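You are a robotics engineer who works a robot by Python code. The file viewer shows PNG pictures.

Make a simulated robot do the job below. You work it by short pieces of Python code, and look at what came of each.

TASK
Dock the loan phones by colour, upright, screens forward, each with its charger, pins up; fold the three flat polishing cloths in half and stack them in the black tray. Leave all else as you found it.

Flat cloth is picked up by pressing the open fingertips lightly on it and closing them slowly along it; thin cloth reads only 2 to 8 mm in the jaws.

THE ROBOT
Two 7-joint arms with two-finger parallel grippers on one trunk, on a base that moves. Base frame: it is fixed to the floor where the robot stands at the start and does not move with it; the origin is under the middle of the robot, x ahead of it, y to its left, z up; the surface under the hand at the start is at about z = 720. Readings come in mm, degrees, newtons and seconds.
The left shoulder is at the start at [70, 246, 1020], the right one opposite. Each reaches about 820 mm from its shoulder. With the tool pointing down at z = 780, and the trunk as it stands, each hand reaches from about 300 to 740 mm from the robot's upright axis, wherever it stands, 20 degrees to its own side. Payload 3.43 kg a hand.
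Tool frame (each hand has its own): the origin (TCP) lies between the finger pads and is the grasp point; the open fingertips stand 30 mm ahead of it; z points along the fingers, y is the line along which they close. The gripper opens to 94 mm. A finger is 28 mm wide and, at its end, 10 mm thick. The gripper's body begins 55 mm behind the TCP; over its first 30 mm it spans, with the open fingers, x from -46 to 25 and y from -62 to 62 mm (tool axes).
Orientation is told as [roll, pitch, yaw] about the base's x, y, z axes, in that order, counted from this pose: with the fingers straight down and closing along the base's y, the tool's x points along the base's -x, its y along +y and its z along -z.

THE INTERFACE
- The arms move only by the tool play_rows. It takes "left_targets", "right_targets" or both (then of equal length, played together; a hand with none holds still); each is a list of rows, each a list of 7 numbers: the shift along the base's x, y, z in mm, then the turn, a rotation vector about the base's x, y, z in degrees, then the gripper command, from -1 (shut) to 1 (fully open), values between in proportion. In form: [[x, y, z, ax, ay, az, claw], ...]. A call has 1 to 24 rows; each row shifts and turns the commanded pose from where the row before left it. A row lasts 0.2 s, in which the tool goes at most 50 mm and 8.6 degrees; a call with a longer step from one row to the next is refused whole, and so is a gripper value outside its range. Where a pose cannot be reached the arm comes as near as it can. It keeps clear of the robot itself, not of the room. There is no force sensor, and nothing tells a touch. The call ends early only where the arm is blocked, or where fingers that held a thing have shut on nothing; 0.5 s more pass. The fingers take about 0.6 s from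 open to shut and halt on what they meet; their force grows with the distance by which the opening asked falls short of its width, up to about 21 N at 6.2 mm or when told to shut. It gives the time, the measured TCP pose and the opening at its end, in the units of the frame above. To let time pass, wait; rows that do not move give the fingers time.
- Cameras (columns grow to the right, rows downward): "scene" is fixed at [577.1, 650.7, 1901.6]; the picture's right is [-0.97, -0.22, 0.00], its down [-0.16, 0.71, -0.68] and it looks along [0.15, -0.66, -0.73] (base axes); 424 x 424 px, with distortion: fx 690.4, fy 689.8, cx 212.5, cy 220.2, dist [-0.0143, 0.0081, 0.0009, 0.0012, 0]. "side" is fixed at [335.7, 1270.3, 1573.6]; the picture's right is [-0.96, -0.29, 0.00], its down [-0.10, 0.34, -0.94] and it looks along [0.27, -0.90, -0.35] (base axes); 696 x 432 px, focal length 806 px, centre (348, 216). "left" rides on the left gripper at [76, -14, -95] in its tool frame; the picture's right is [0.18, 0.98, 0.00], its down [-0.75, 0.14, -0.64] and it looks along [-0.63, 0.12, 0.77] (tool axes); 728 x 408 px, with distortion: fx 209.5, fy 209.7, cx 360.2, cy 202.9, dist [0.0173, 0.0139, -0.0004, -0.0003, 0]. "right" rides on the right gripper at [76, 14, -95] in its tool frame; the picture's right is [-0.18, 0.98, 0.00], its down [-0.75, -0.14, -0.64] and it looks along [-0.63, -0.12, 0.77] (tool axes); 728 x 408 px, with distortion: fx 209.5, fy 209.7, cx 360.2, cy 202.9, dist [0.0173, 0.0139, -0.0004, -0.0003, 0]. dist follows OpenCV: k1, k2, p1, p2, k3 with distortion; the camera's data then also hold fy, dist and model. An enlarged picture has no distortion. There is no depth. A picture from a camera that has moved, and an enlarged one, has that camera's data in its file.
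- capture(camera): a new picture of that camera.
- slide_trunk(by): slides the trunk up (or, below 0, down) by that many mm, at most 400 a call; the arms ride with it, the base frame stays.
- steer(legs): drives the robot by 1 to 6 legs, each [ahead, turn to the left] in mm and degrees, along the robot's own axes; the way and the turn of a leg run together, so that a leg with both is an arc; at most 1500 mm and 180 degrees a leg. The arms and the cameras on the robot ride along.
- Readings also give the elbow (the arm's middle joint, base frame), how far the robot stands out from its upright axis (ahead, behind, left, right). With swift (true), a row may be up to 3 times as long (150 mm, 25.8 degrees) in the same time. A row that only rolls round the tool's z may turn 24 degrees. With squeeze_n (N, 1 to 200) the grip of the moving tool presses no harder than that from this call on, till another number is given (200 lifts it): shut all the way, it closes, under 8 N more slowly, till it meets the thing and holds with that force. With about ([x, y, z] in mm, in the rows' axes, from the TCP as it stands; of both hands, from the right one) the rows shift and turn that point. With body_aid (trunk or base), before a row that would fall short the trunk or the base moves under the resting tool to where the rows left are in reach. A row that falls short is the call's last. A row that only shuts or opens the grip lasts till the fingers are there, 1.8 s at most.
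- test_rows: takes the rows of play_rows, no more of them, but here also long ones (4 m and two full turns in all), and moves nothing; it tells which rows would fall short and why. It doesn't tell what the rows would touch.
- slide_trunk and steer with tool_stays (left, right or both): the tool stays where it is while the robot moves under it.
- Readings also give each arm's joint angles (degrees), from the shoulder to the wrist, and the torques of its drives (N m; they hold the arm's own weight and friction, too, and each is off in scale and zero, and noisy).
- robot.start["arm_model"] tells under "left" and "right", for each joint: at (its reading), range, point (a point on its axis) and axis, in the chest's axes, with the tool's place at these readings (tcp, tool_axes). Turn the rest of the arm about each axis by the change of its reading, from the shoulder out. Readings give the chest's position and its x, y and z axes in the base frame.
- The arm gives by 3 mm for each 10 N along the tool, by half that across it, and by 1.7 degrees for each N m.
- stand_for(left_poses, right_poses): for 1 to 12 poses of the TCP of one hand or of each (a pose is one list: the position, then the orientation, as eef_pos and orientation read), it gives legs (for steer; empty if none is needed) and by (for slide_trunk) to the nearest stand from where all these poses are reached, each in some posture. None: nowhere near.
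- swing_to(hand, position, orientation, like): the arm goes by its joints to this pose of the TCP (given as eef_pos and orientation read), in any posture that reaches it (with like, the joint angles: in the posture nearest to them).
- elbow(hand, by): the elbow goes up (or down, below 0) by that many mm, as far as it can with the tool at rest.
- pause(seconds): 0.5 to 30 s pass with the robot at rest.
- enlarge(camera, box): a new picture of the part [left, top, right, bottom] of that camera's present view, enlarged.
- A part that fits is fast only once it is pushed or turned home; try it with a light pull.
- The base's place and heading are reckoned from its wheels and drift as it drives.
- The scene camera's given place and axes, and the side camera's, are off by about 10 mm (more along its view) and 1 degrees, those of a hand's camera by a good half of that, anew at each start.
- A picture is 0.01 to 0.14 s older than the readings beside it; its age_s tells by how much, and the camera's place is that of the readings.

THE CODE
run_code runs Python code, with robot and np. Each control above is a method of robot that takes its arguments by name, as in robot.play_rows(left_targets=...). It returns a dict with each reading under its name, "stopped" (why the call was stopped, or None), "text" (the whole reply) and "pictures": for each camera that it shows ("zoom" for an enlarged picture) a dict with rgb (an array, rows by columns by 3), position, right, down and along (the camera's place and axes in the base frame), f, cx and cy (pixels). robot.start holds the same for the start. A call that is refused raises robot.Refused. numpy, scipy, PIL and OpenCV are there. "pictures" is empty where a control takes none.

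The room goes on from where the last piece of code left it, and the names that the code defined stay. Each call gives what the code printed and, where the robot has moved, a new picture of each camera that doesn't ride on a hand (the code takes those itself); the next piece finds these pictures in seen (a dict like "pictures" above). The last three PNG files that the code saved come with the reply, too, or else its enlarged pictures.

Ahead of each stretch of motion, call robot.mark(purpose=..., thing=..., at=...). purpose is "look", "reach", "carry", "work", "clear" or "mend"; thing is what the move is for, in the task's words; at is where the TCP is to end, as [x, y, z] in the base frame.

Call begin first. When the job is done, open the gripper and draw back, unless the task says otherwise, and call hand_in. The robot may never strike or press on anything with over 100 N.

Request:
begin()

```text
The code runs in /workdir/runs/start0.
t: 0.0
left_eef_pos: [416.9, 76.4, 1279.4]
left_orientation: [0.0, -0.1, 0.0]
left_gripper_width: 94.1
left_joint angles: [163.5, -0.2, 39.4, 49.4, 58.8, -159.8, 103.3]
left_joint torques: [10.54, 2.19, 1.74, -7.13, 0.16, 0.01, 0.22]
left_elbow: [174.0, 226.0, 1291.0]
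right_eef_pos: [492.8, -360.9, 1256.6]
right_orientation: [0.0, -0.1, 0.0]
right_gripper_width: 94.1
right_joint angles: [155.3, 11.3, -0.4, 36.7, 96.3, 161.9, 97.2]
right_joint torques: [11.64, -3.31, 1.57, -9.54, 0.1, 0.22, -0.11]
right_elbow: [215.0, -303.0, 1266.0]
trunk travel left (down, up): [-600.0, 240.0]
robot x, y, heading: [0.5, 1.0, -0.1]
stands out: [540.0, 270.0, 310.0, 420.0]
chest position: [0.1, -0.1, 1020.2]
chest axes: [[1.0, 0.0, -0.0001], [0.0, 1.0, 0.0001], [0.0001, -0.0001, 1.0]]
at 0 s; pictures: scene, side
```

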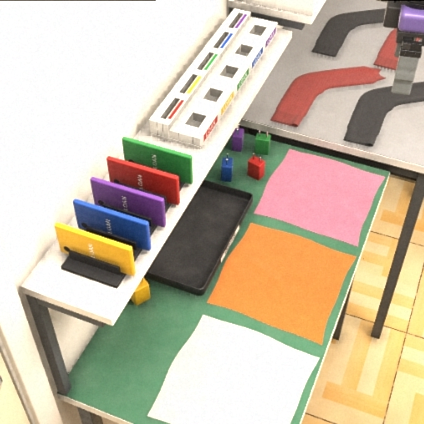

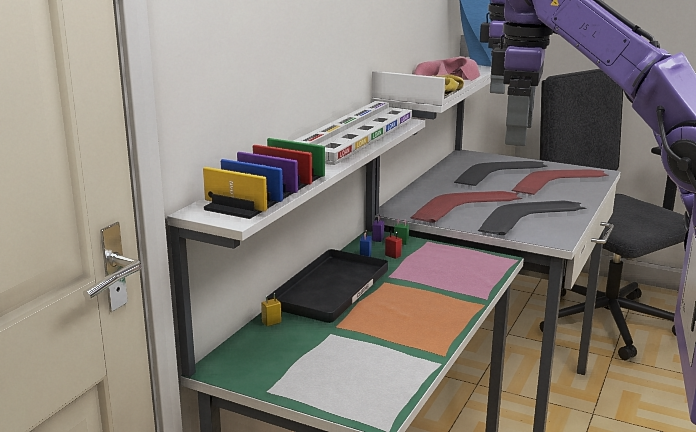

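```python
import numpy as np, cv2
from PIL import Image
print(robot.start.keys())
for k,v in robot.start['pictures'].items():
    print(k,{a:b for a,b in v.items() if a!='rgb'})
print(robot.start['arm_model'])
def save(p,name,scale=1):
    im=Image.fromarray(p['rgb'].astype(np.uint8))
    if scale!=1: im=im.resize((int(im.width*scale),int(im.height*scale)),Image.LANCZOS)
    im.save(name)
L0=robot.capture(camera='left'); R0=robot.capture(camera='right')
print(L0['text'])
for k,v in L0['pictures'].items():
    print(k,{a:b for a,b in v.items() if a!='rgb'})
save(L0['pictures']['left'],'l0.png',2); save(R0['pictures']['right'],'r0.png',2)
```

```text
dict_keys(['stopped', 'text', 't', 'left_eef_pos', 'left_orientation', 'left_gripper_width', 'left_joint angles', 'left_joint torques', 'left_elbow', 'right_eef_pos', 'right_orientation', 'right_gripper_width', 'right_joint angles', 'right_joint torques', 'right_elbow', 'trunk travel left (down, up)', 'robot x, y, heading', 'stands out', 'chest position', 'chest axes', 'pictures', 'arm_model'])
scene {'position': array([ 577.1,  650.7, 1901.6]), 'right': array([-0.9746, -0.2241,  0.    ]), 'down': array([-0.164 ,  0.7131, -0.6816]), 'along': array([ 0.1527, -0.6642, -0.7318]), 'f': 690.4, 'cx': 212.5, 'cy': 220.2, 'fy': 689.8, 'dist': array([-0.0143,  0.0081,  0.0009,  0.0012,  0.    ]), 'model': 'radial', 'age_s': 0.03}
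right {'position': array([ 415.2, -347.2, 1352.2]), 'right': array([ 1.827e-01,  9.832e-01, -4.000e-04]), 'down': array([ 0.7526, -0.1395,  0.6435]), 'along': array([ 0.6326, -0.1179, -0.7655]), 'f': 209.5, 'cx': 360.2, 'cy': 202.9, 'fy': 209.7, 'dist': array([ 0.0173,  0.0139, -0.0004, -0.0003,  0.    ]), 'model': 'radial', 'age_s': 0.018}
left {'position': array([ 340.8,   62.4, 1372.5]), 'right': array([-0.1862,  0.9825, -0.0023]), 'down': array([0.7517, 0.1439, 0.6436]), 'along': array([ 0.6326,  0.1181, -0.7654]), 'f': 209.5, 'cx': 360.2, 'cy': 202.9, 'fy': 209.7, 'dist': array([ 0.0173,  0.0139, -0.0004, -0.0003,  0.    ]), 'model': 'radial', 'age_s': 0.027}
side {'position': array([ 335.7, 1270.3, 1573.6]), 'right': array([-0.9583, -0.2857,  0.    ]), 'down': array([-0.1007,  0.3377, -0.9359]), 'along': array([ 0.2674, -0.8968, -0.3523]), 'f': 806.1, 'cx': 348.0, 'cy': 216.0, 'age_s': 0.032}
{'left': {'at': [163.47, -0.21, 39.38, 49.37, 58.85, -159.81, 103.33], 'range': [[-66.0, 170.0], [-23.0, 147.0], [-147.0, 147.0], [2.0, 144.0], [-164.0, 164.0], [-164.0, 164.0], [-172.0, 172.0]], 'point': [[69.9, 177.2, 0.1], [69.9, 246.4, 0.1], [94.6, 246.1, 83.3], [174.2, 226.5, 271.0], [246.3, 186.9, 345.7], [416.2, 76.8, 449.4], [416.3, 76.8, 394.4]], 'axis': [[0.0, -1.0, 0.0001], [-0.9587, 0.0, 0.2844], [-0.2844, 0.0036, -0.9587], [0.6091, 0.7729, -0.1778], [-0.7471, 0.4839, -0.4558], [-0.8438, 0.2, 0.498], [-0.0023, 0.0009, 1.0]], 'slides': [False, False, False, False, False, False, False], 'tcp': [416.6, 76.7, 259.4], 'tool_axes': [[-1.0, -0.0002, -0.0023], [-0.0002, 1.0, -0.0009], [0.0023, -0.0009, -1.0]]}, 'right': {'at': [155.34, 11.33, -0.45, 36.71, 96.3, 161.89, 97.16], 'range': [[-66.0, 170.0], [-23.0, 147.0], [-147.0, 147.0], [2.0, 144.0], [-164.0, 164.0], [-164.0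, 164.0], [-172.0, 172.0]], 'point': [[69.9, -177.0, 0.1], [69.9, -246.2, 0.1], [105.4, -263.2, 77.5], [215.2, -303.3, 245.7], [294.1, -323.9, 321.1], [492.2, -360.7, 426.7], [492.3, -360.7, 371.7]], 'axis': [[0.0, -1.0, 0.0001], [0.9088, 0.0, -0.4172], [0.409, -0.1963, 0.8911], [0.089, 0.9805, 0.1751], [0.8708, -0.162, 0.4642], [0.8602, 0.1079, -0.4985], [0.002, 0.0002, -1.0]], 'slides': [False, False, False, False, False, False, False], 'tcp': [492.5, -360.7, 236.7], 'tool_axes': [[-1.0, 0.0002, -0.0019], [0.0002, 1.0, 0.0002], [0.002, 0.0002, -1.0]]}}
taken
left {'position': array([ 340.8,   62.4, 1372.5]), 'right': array([-0.1862,  0.9825, -0.0023]), 'down': array([0.7517, 0.1439, 0.6436]), 'along': array([ 0.6326,  0.1181, -0.7654]), 'f': 209.5, 'cx': 360.2, 'cy': 202.9, 'fy': 209.7, 'dist': array([ 0.0173,  0.0139, -0.0004, -0.0003,  0.    ]), 'model': 'radial', 'age_s': 0.027}
at 0 s; pictures: l0.png, r0.png
```

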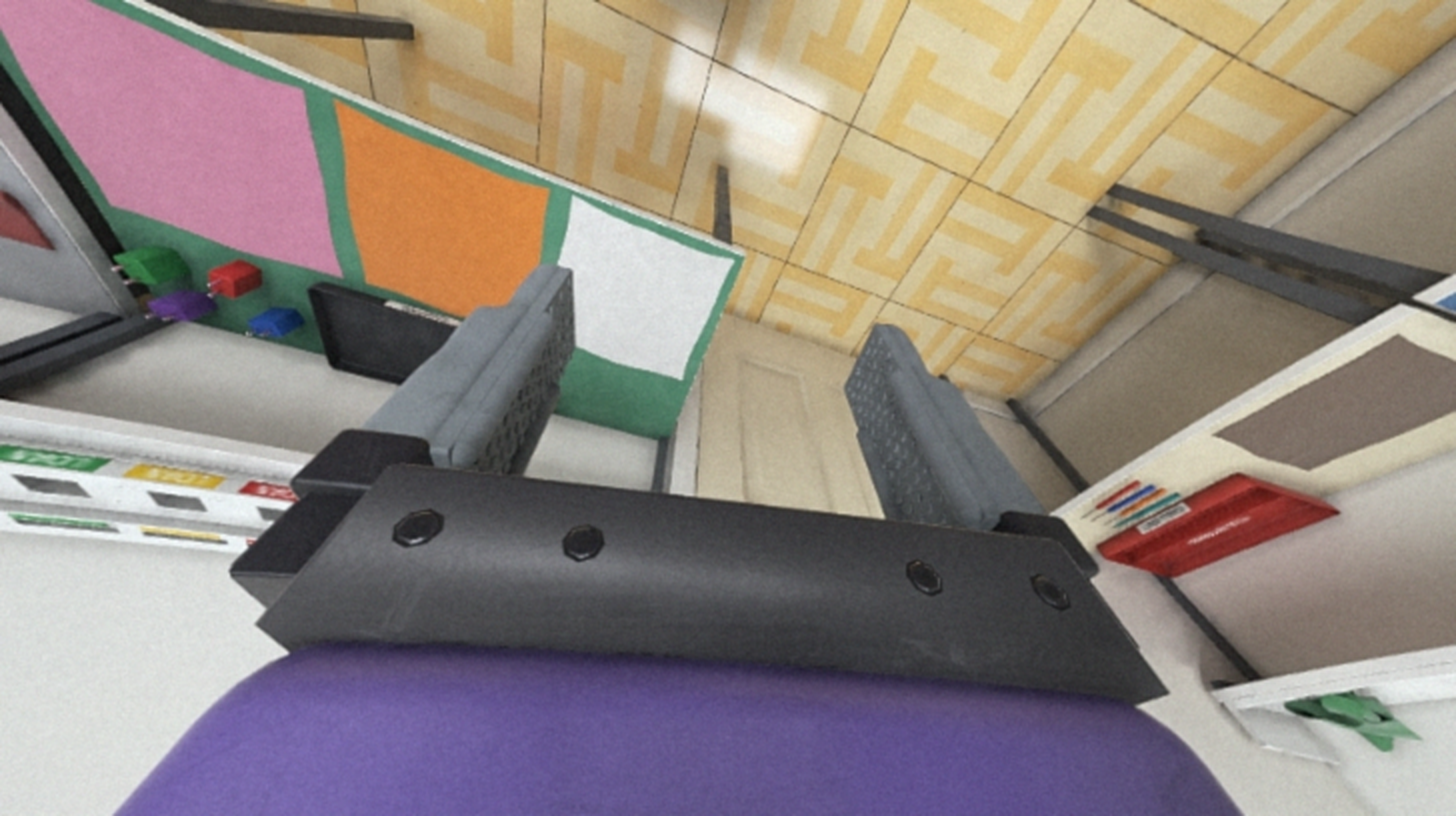

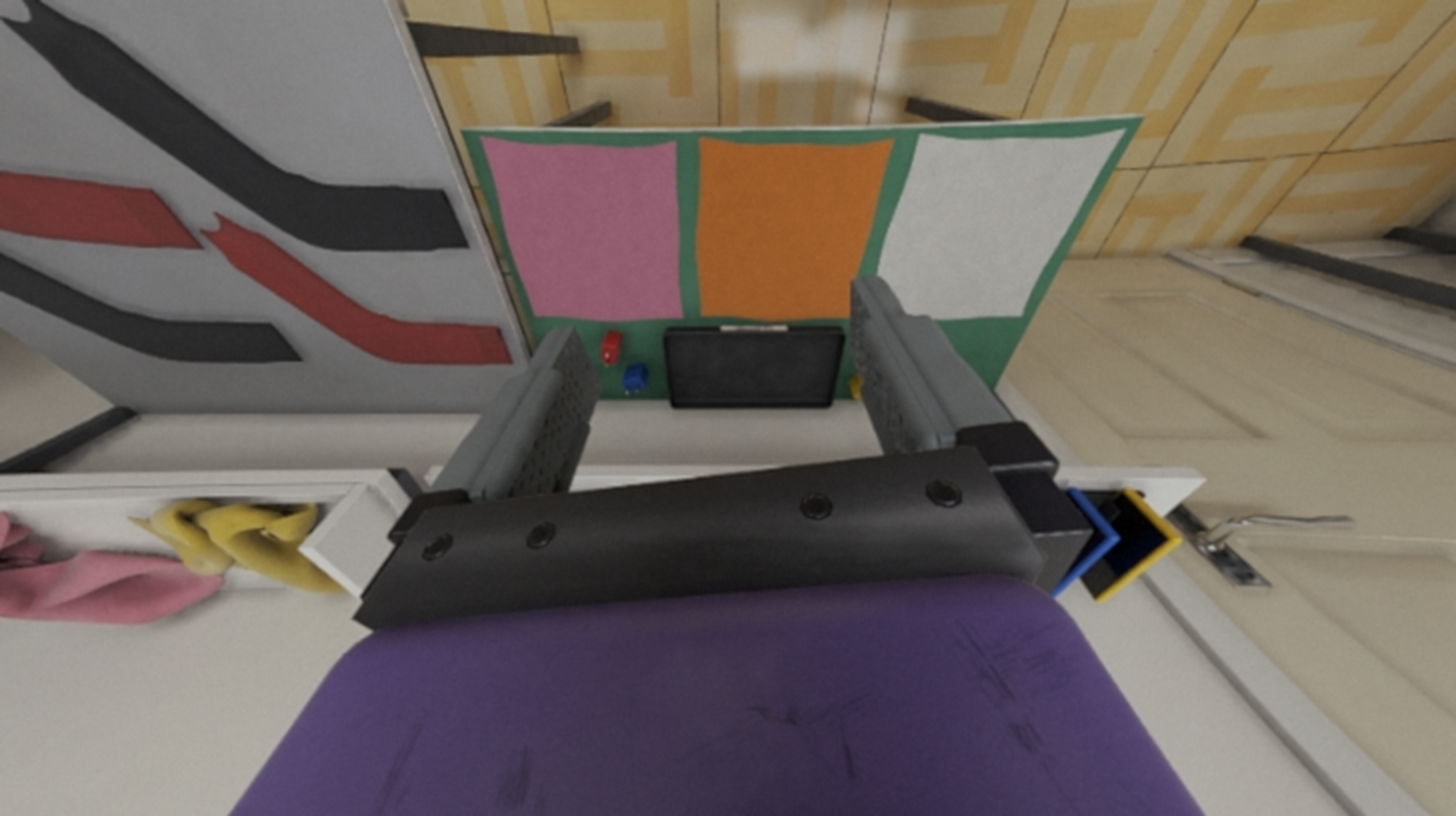

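```python
def zoom(cam,box,name=None):
    r=robot.enlarge(camera=cam,box=box); p=r['pictures']['zoom']
    if name: save(p,name)
    return p
Z={}
Z['sc_dock']=zoom('scene',[140,5,300,165],'a.png')
Z['sc_rack']=zoom('scene',[20,130,210,320],'b.png')
Z['sd_dock']=zoom('side',[285,85,435,185],'c.png')
for k,v in Z.items(): print(k,v['rgb'].shape,{a:b for a,b in v.items() if a!='rgb'})
```

```text
sc_dock (424, 424, 3) {'position': array([ 577.1,  650.7, 1901.6]), 'right': array([-0.9746, -0.2241,  0.    ]), 'down': array([-0.164 ,  0.7131, -0.6816]), 'along': array([ 0.1527, -0.6642, -0.7318]), 'f': 1821.6, 'cx': 192.4, 'cy': 569.7, 'age_s': 0.03}
sc_rack (424, 424, 3) {'position': array([ 577.1,  650.7, 1901.6]), 'right': array([-0.9746, -0.2241,  0.    ]), 'down': array([-0.164 ,  0.7131, -0.6816]), 'along': array([ 0.1527, -0.6642, -0.7318]), 'f': 1536.0, 'cx': 429.4, 'cy': 201.4, 'age_s': 0.03}
sd_dock (432, 696, 3) {'position': array([ 335.7, 1270.3, 1573.6]), 'right': array([-0.9583, -0.2857,  0.    ]), 'down': array([-0.1007,  0.3377, -0.9359]), 'along': array([ 0.2674, -0.8968, -0.3523]), 'f': 3482.5, 'cx': 296.2, 'cy': 565.9, 'age_s': 0.032}
at 0 s; pictures: a.png, b.png, c.png
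```

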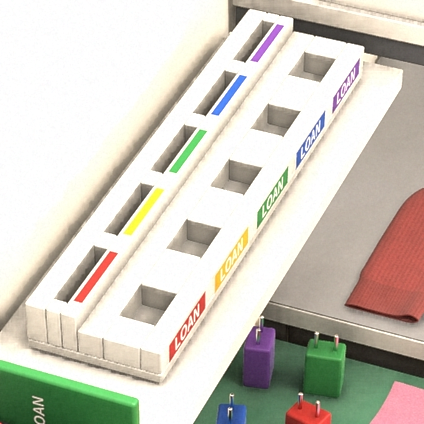

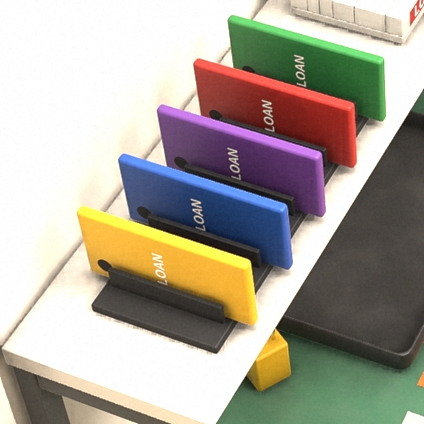

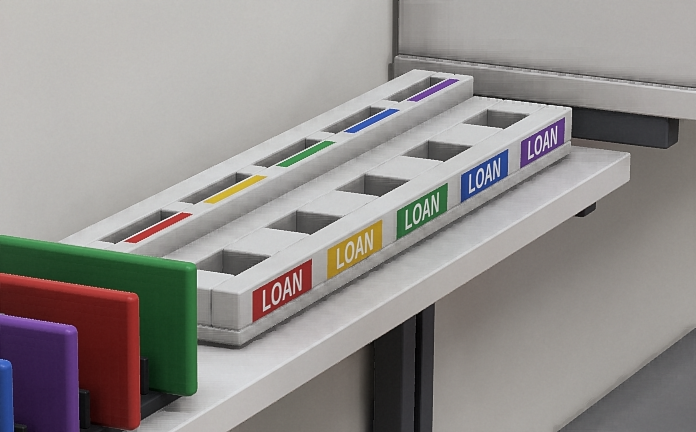

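```python
Z['sd_rack']=zoom('side',[185,125,345,225]); save(Z['sd_rack'],'a.png',2)
Z['sd_ch']=zoom('side',[335,205,425,265]); save(Z['sd_ch'],'b.png',2)
Z['sc_ch']=zoom('scene',[210,115,280,185]); save(Z['sc_ch'],'c.png',2)
```

```text
at 0 s; pictures: a.png, b.png, c.png
```

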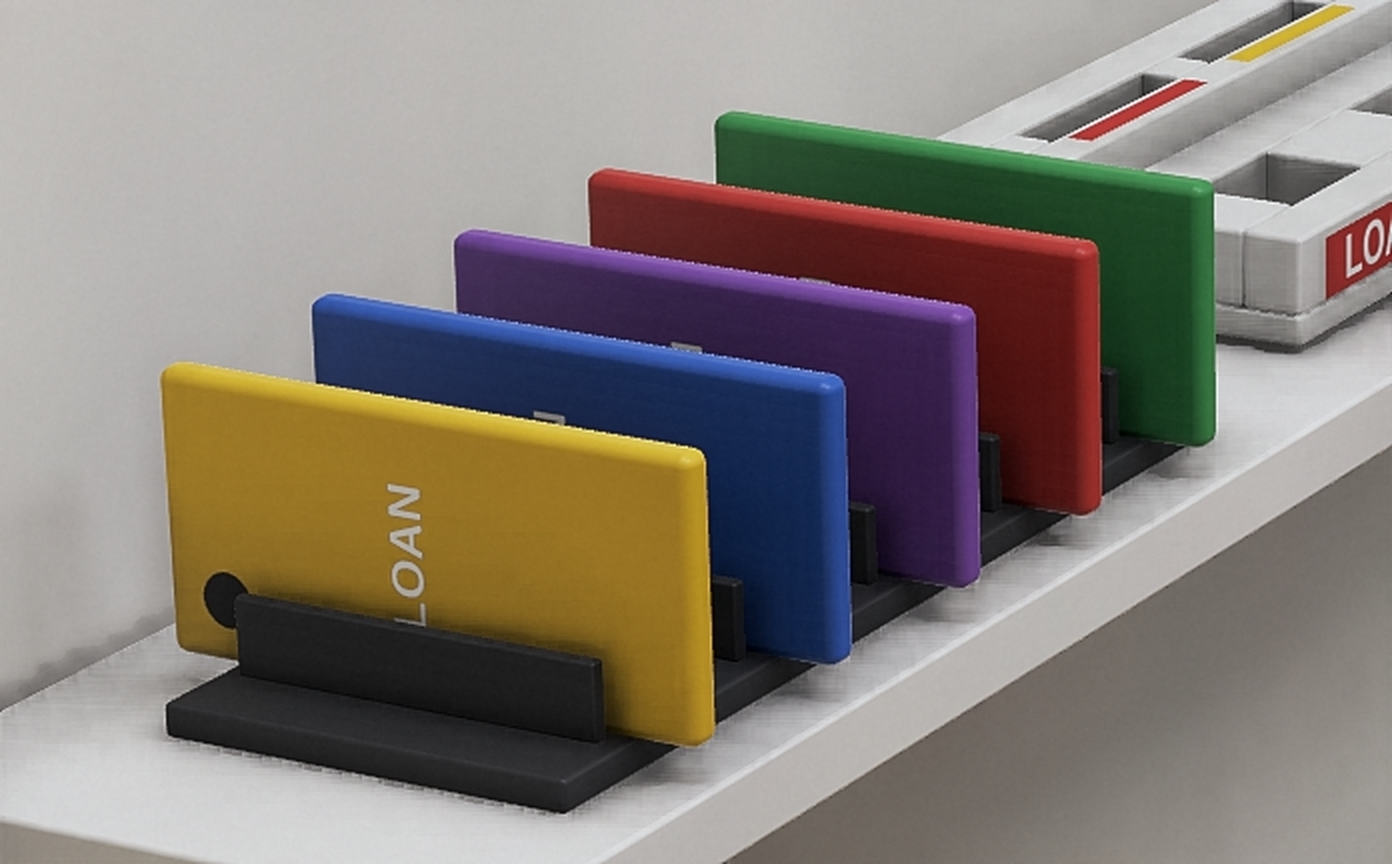

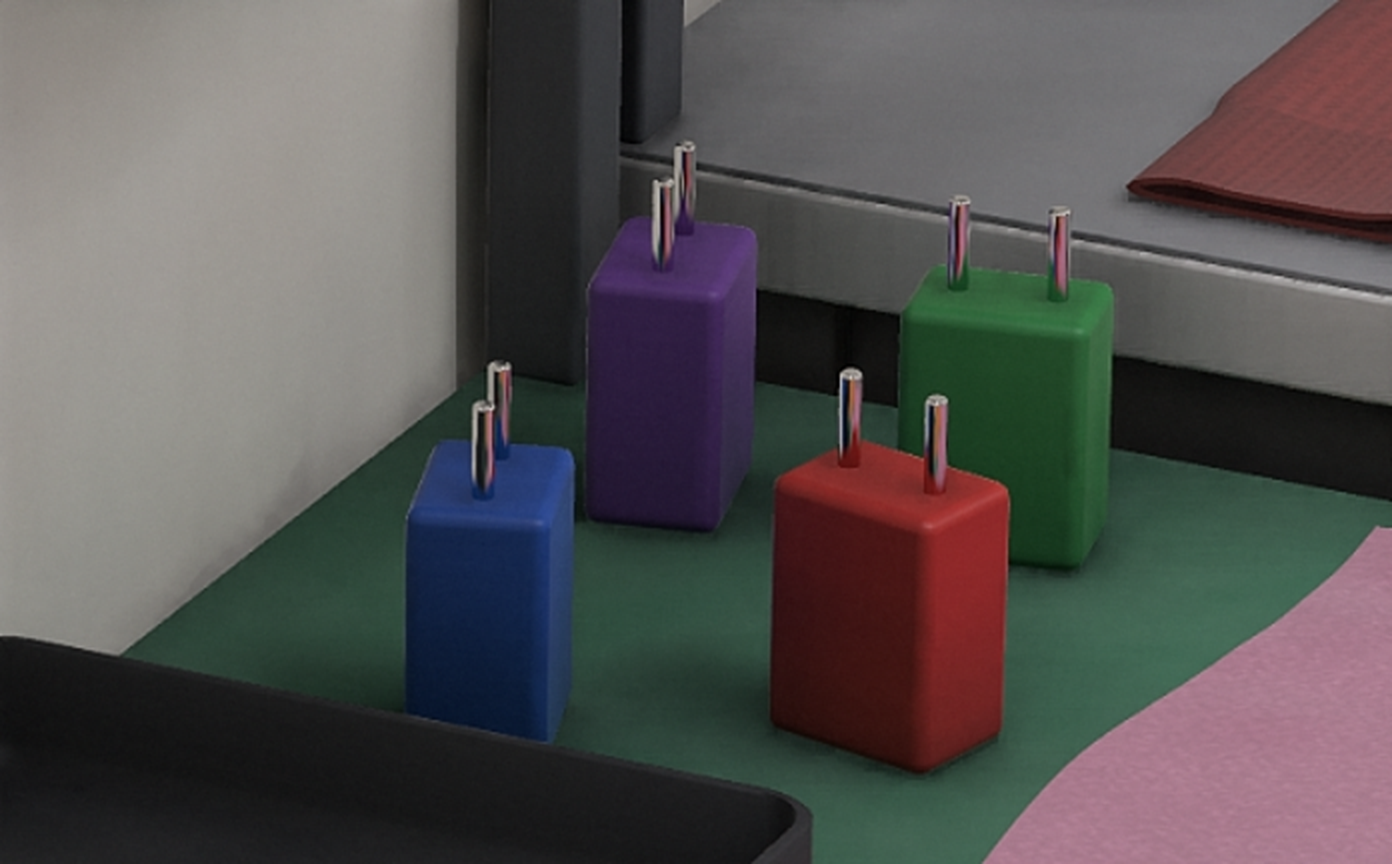

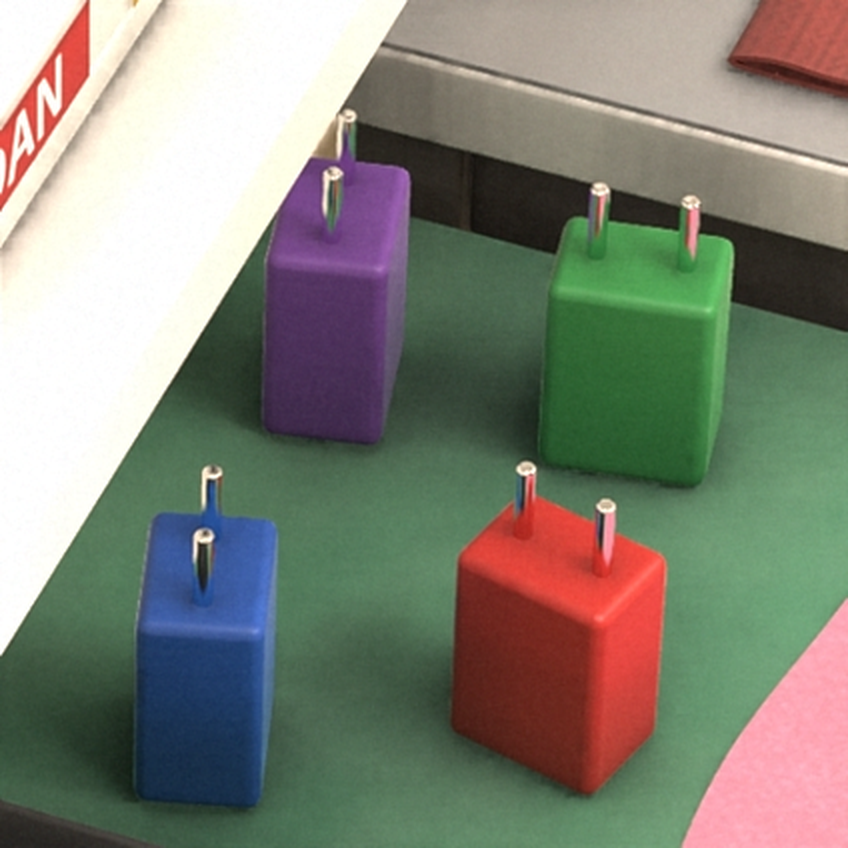

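```python
Z['sd_tab']=zoom('side',[170,200,540,430]); save(Z['sd_tab'],'a.png',2)
Z['sc_tray']=zoom('scene',[120,170,270,320]); save(Z['sc_tray'],'b.png',2)
Z['r_tab']=zoom('right',[220,40,590,248]); save(Z['r_tab'],'c.png',2)
```

```text
at 0 s; pictures: a.png, b.png, c.png
```

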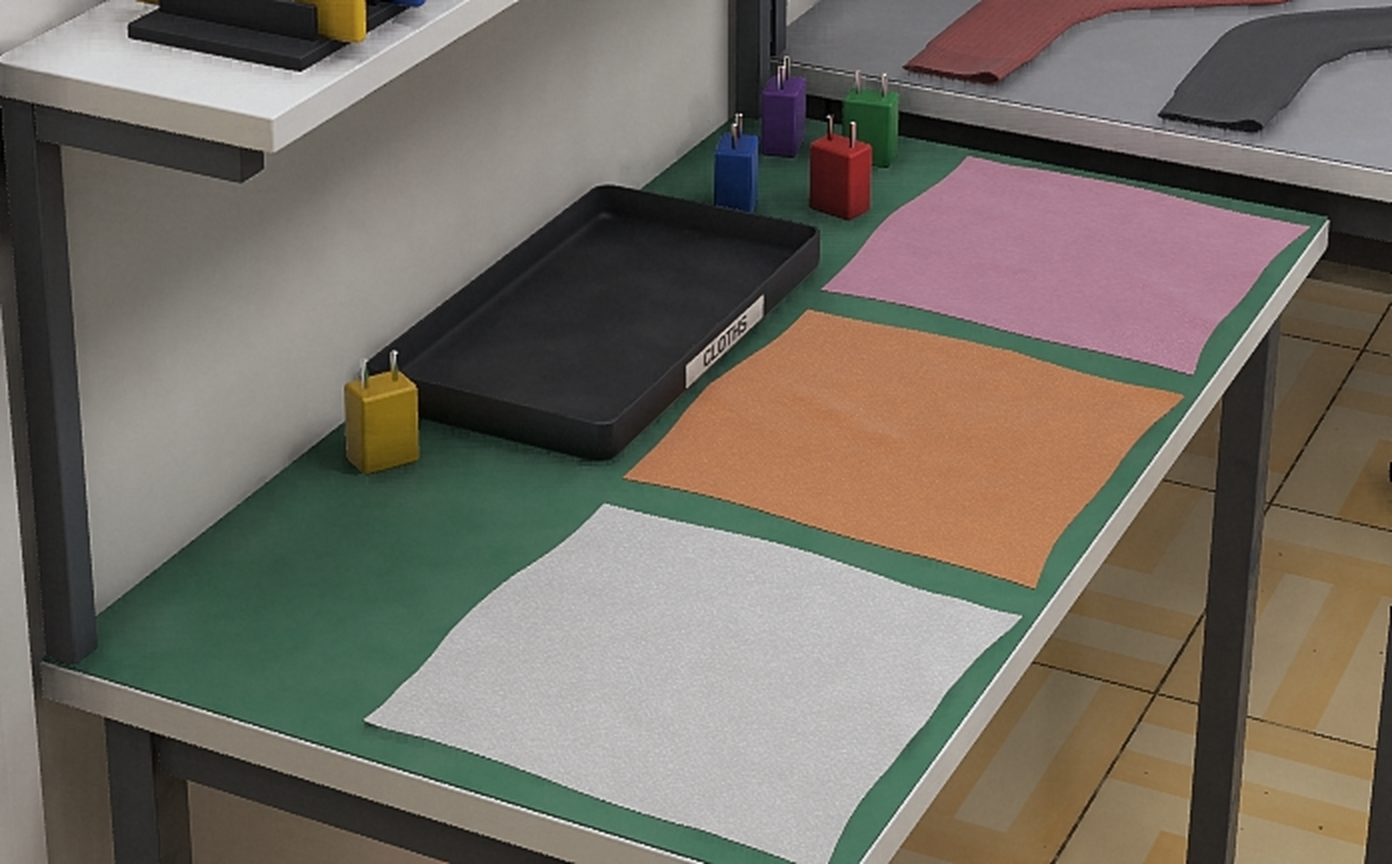

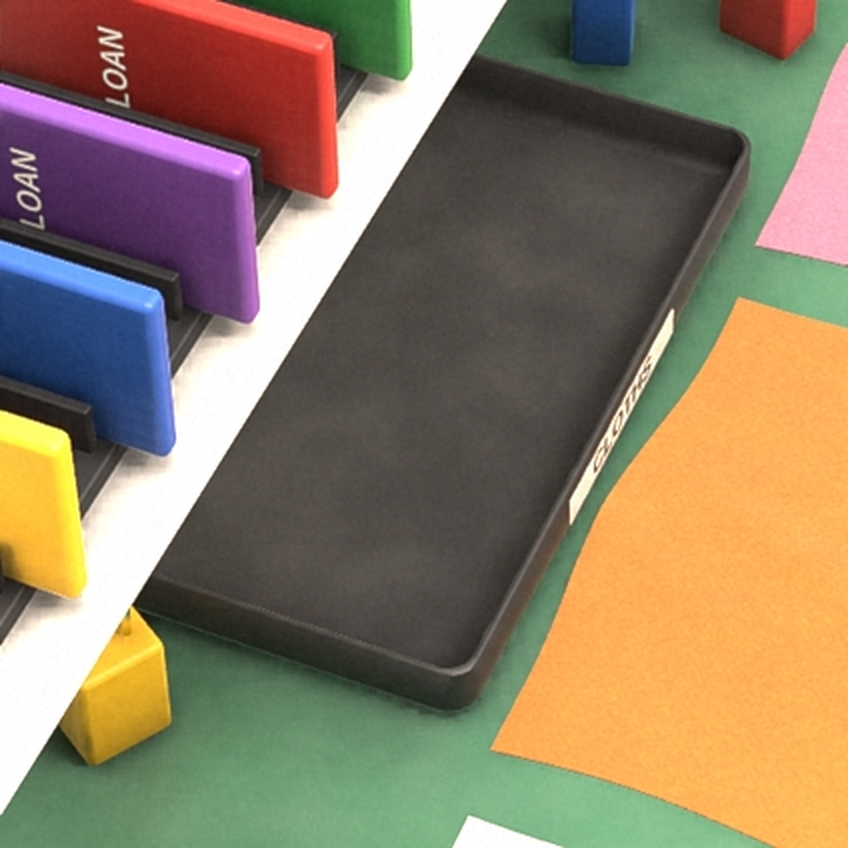

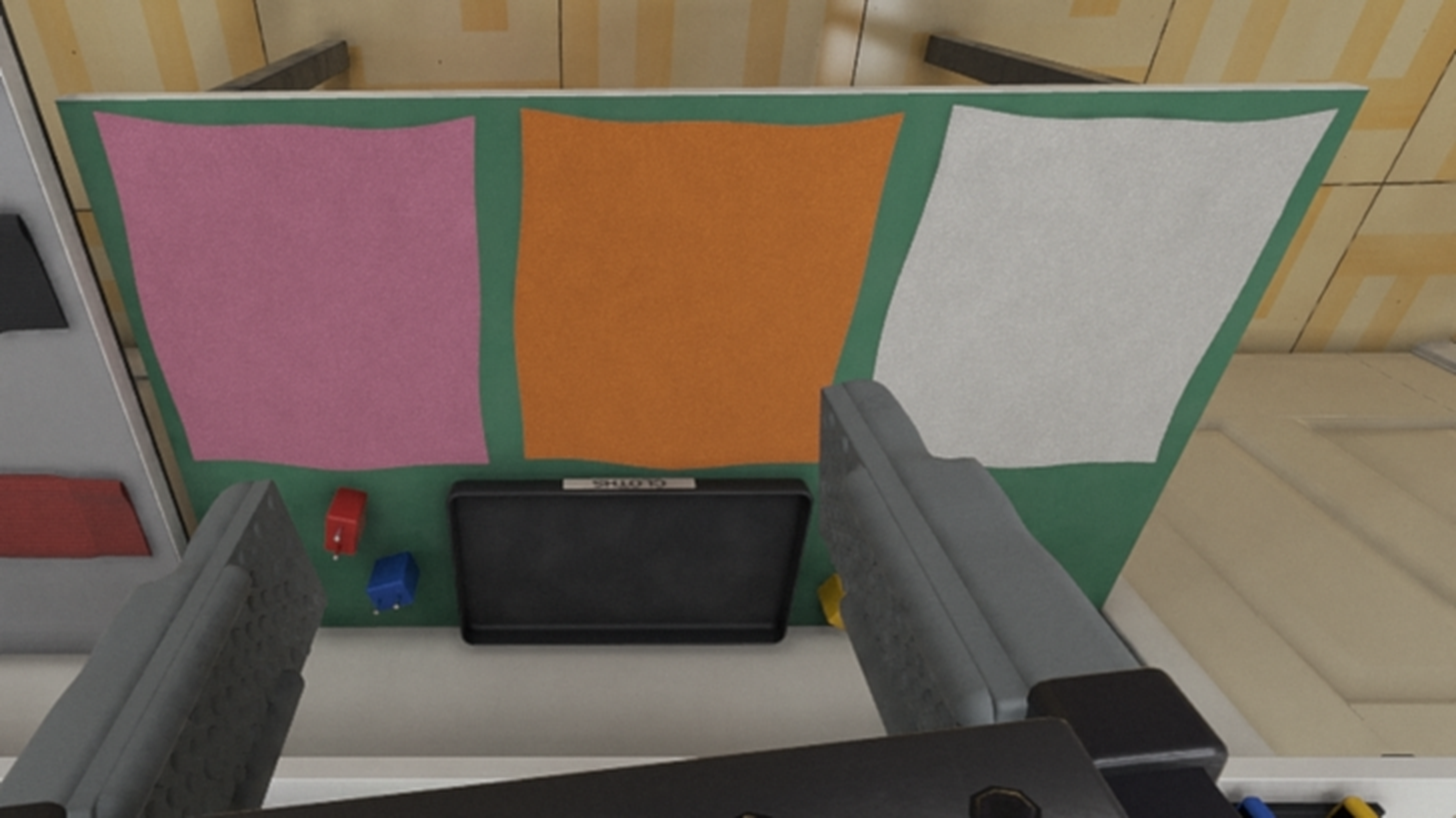

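```python
Z['sc_tab']=zoom('scene',[120,130,410,420]); save(Z['sc_tab'],'a.png',3)
Z['l_tab']=zoom('left',[0,0,380,213]); save(Z['l_tab'],'b.png',2)
Z['l_dock']=zoom('left',[0,180,170,290]); save(Z['l_dock'],'c.png',2)
for k in ['sc_tab','l_tab','l_dock']: print(k,Z[k]['rgb'].shape,{a:b for a,b in Z[k].items() if a!='rgb'})
```

```text
sc_tab (424, 424, 3) {'position': array([ 577.1,  650.7, 1901.6]), 'right': array([-0.9746, -0.2241,  0.    ]), 'down': array([-0.164 ,  0.7131, -0.6816]), 'along': array([ 0.1527, -0.6642, -0.7318]), 'f': 1007.6, 'cx': 135.4, 'cy': 131.8, 'age_s': 0.03}
l_tab (409, 728, 3) {'position': array([ 340.8,   62.4, 1372.5]), 'right': array([-0.1862,  0.9825, -0.0023]), 'down': array([0.7517, 0.1439, 0.6436]), 'along': array([ 0.6326,  0.1181, -0.7654]), 'f': 412.9, 'cx': 661.4, 'cy': 388.6, 'age_s': 0.027}
l_dock (409, 728, 3) {'position': array([ 340.8,   62.4, 1372.5]), 'right': array([-0.1862,  0.9825, -0.0023]), 'down': array([0.7517, 0.1439, 0.6436]), 'along': array([ 0.6326,  0.1181, -0.7654]), 'f': 800.9, 'cx': 1331.7, 'cy': 85.0, 'age_s': 0.027}
at 0 s; pictures: a.png, b.png, c.png
```

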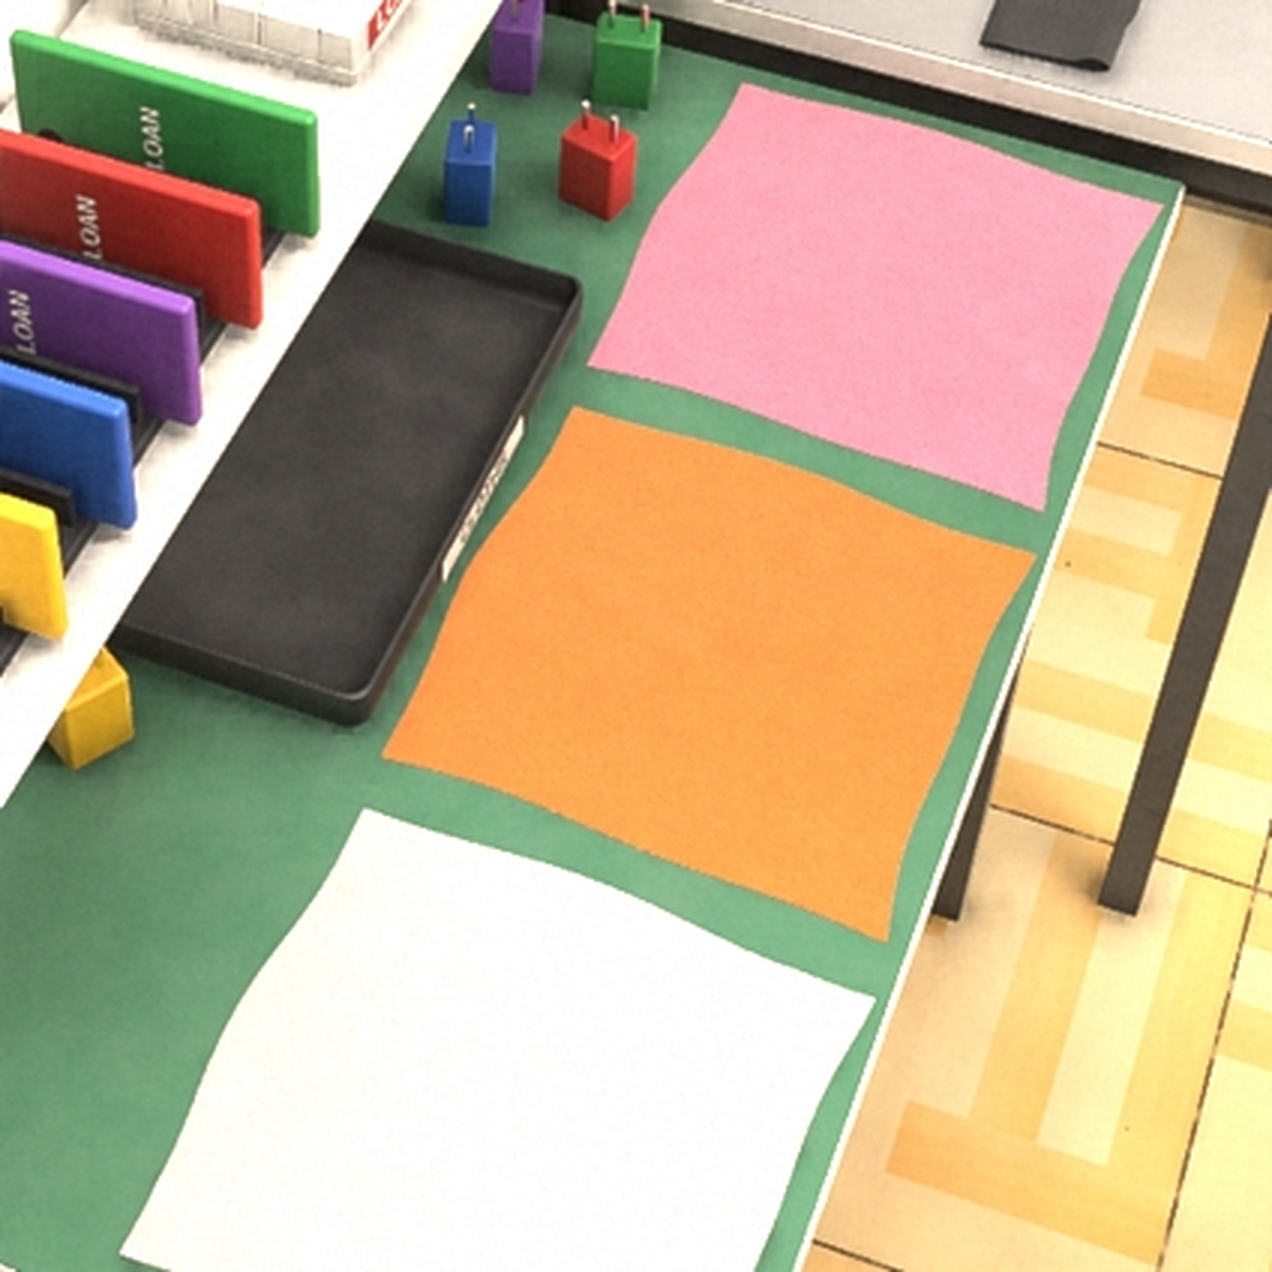

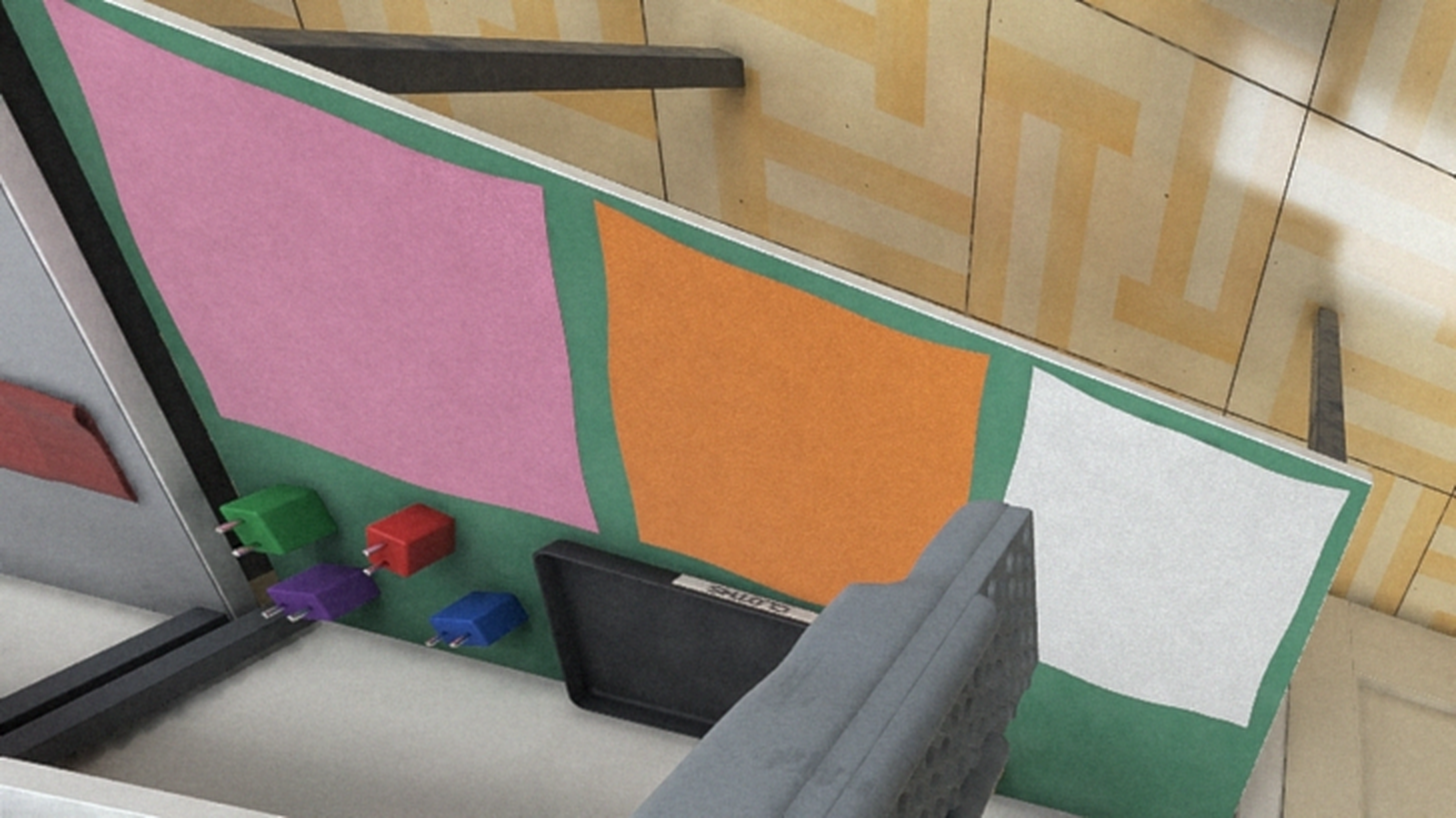

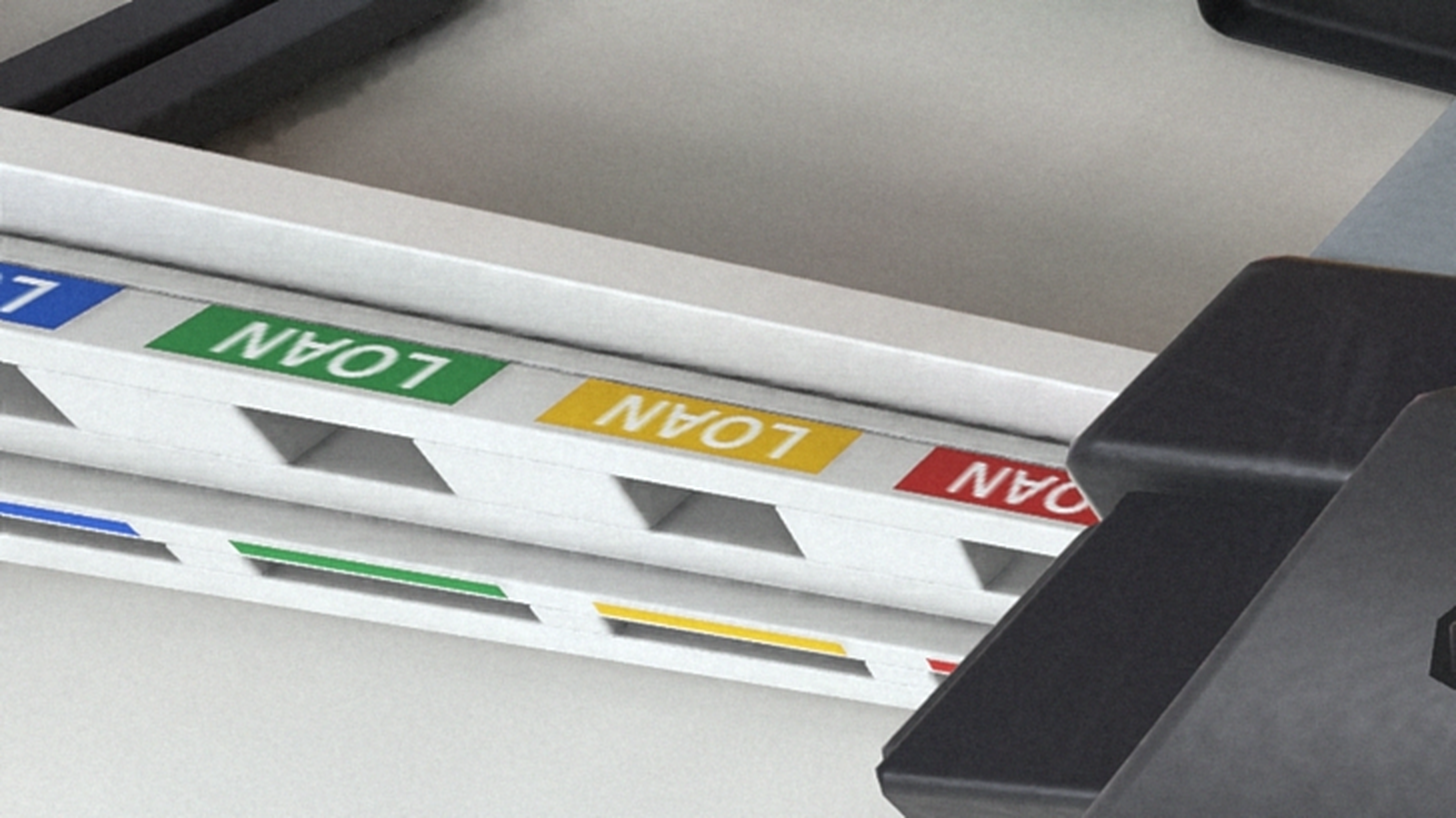

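```python
Z['sc_d1']=zoom('scene',[145,75,225,155]); save(Z['sc_d1'],'a.png',3)
Z['sc_d2']=zoom('scene',[205,5,285,85]); save(Z['sc_d2'],'b.png',3)
Z['sd_d1']=zoom('side',[295,92,420,170]); save(Z['sd_d1'],'c.png',2)
```

```text
at 0 s; pictures: a.png, b.png, c.png
```

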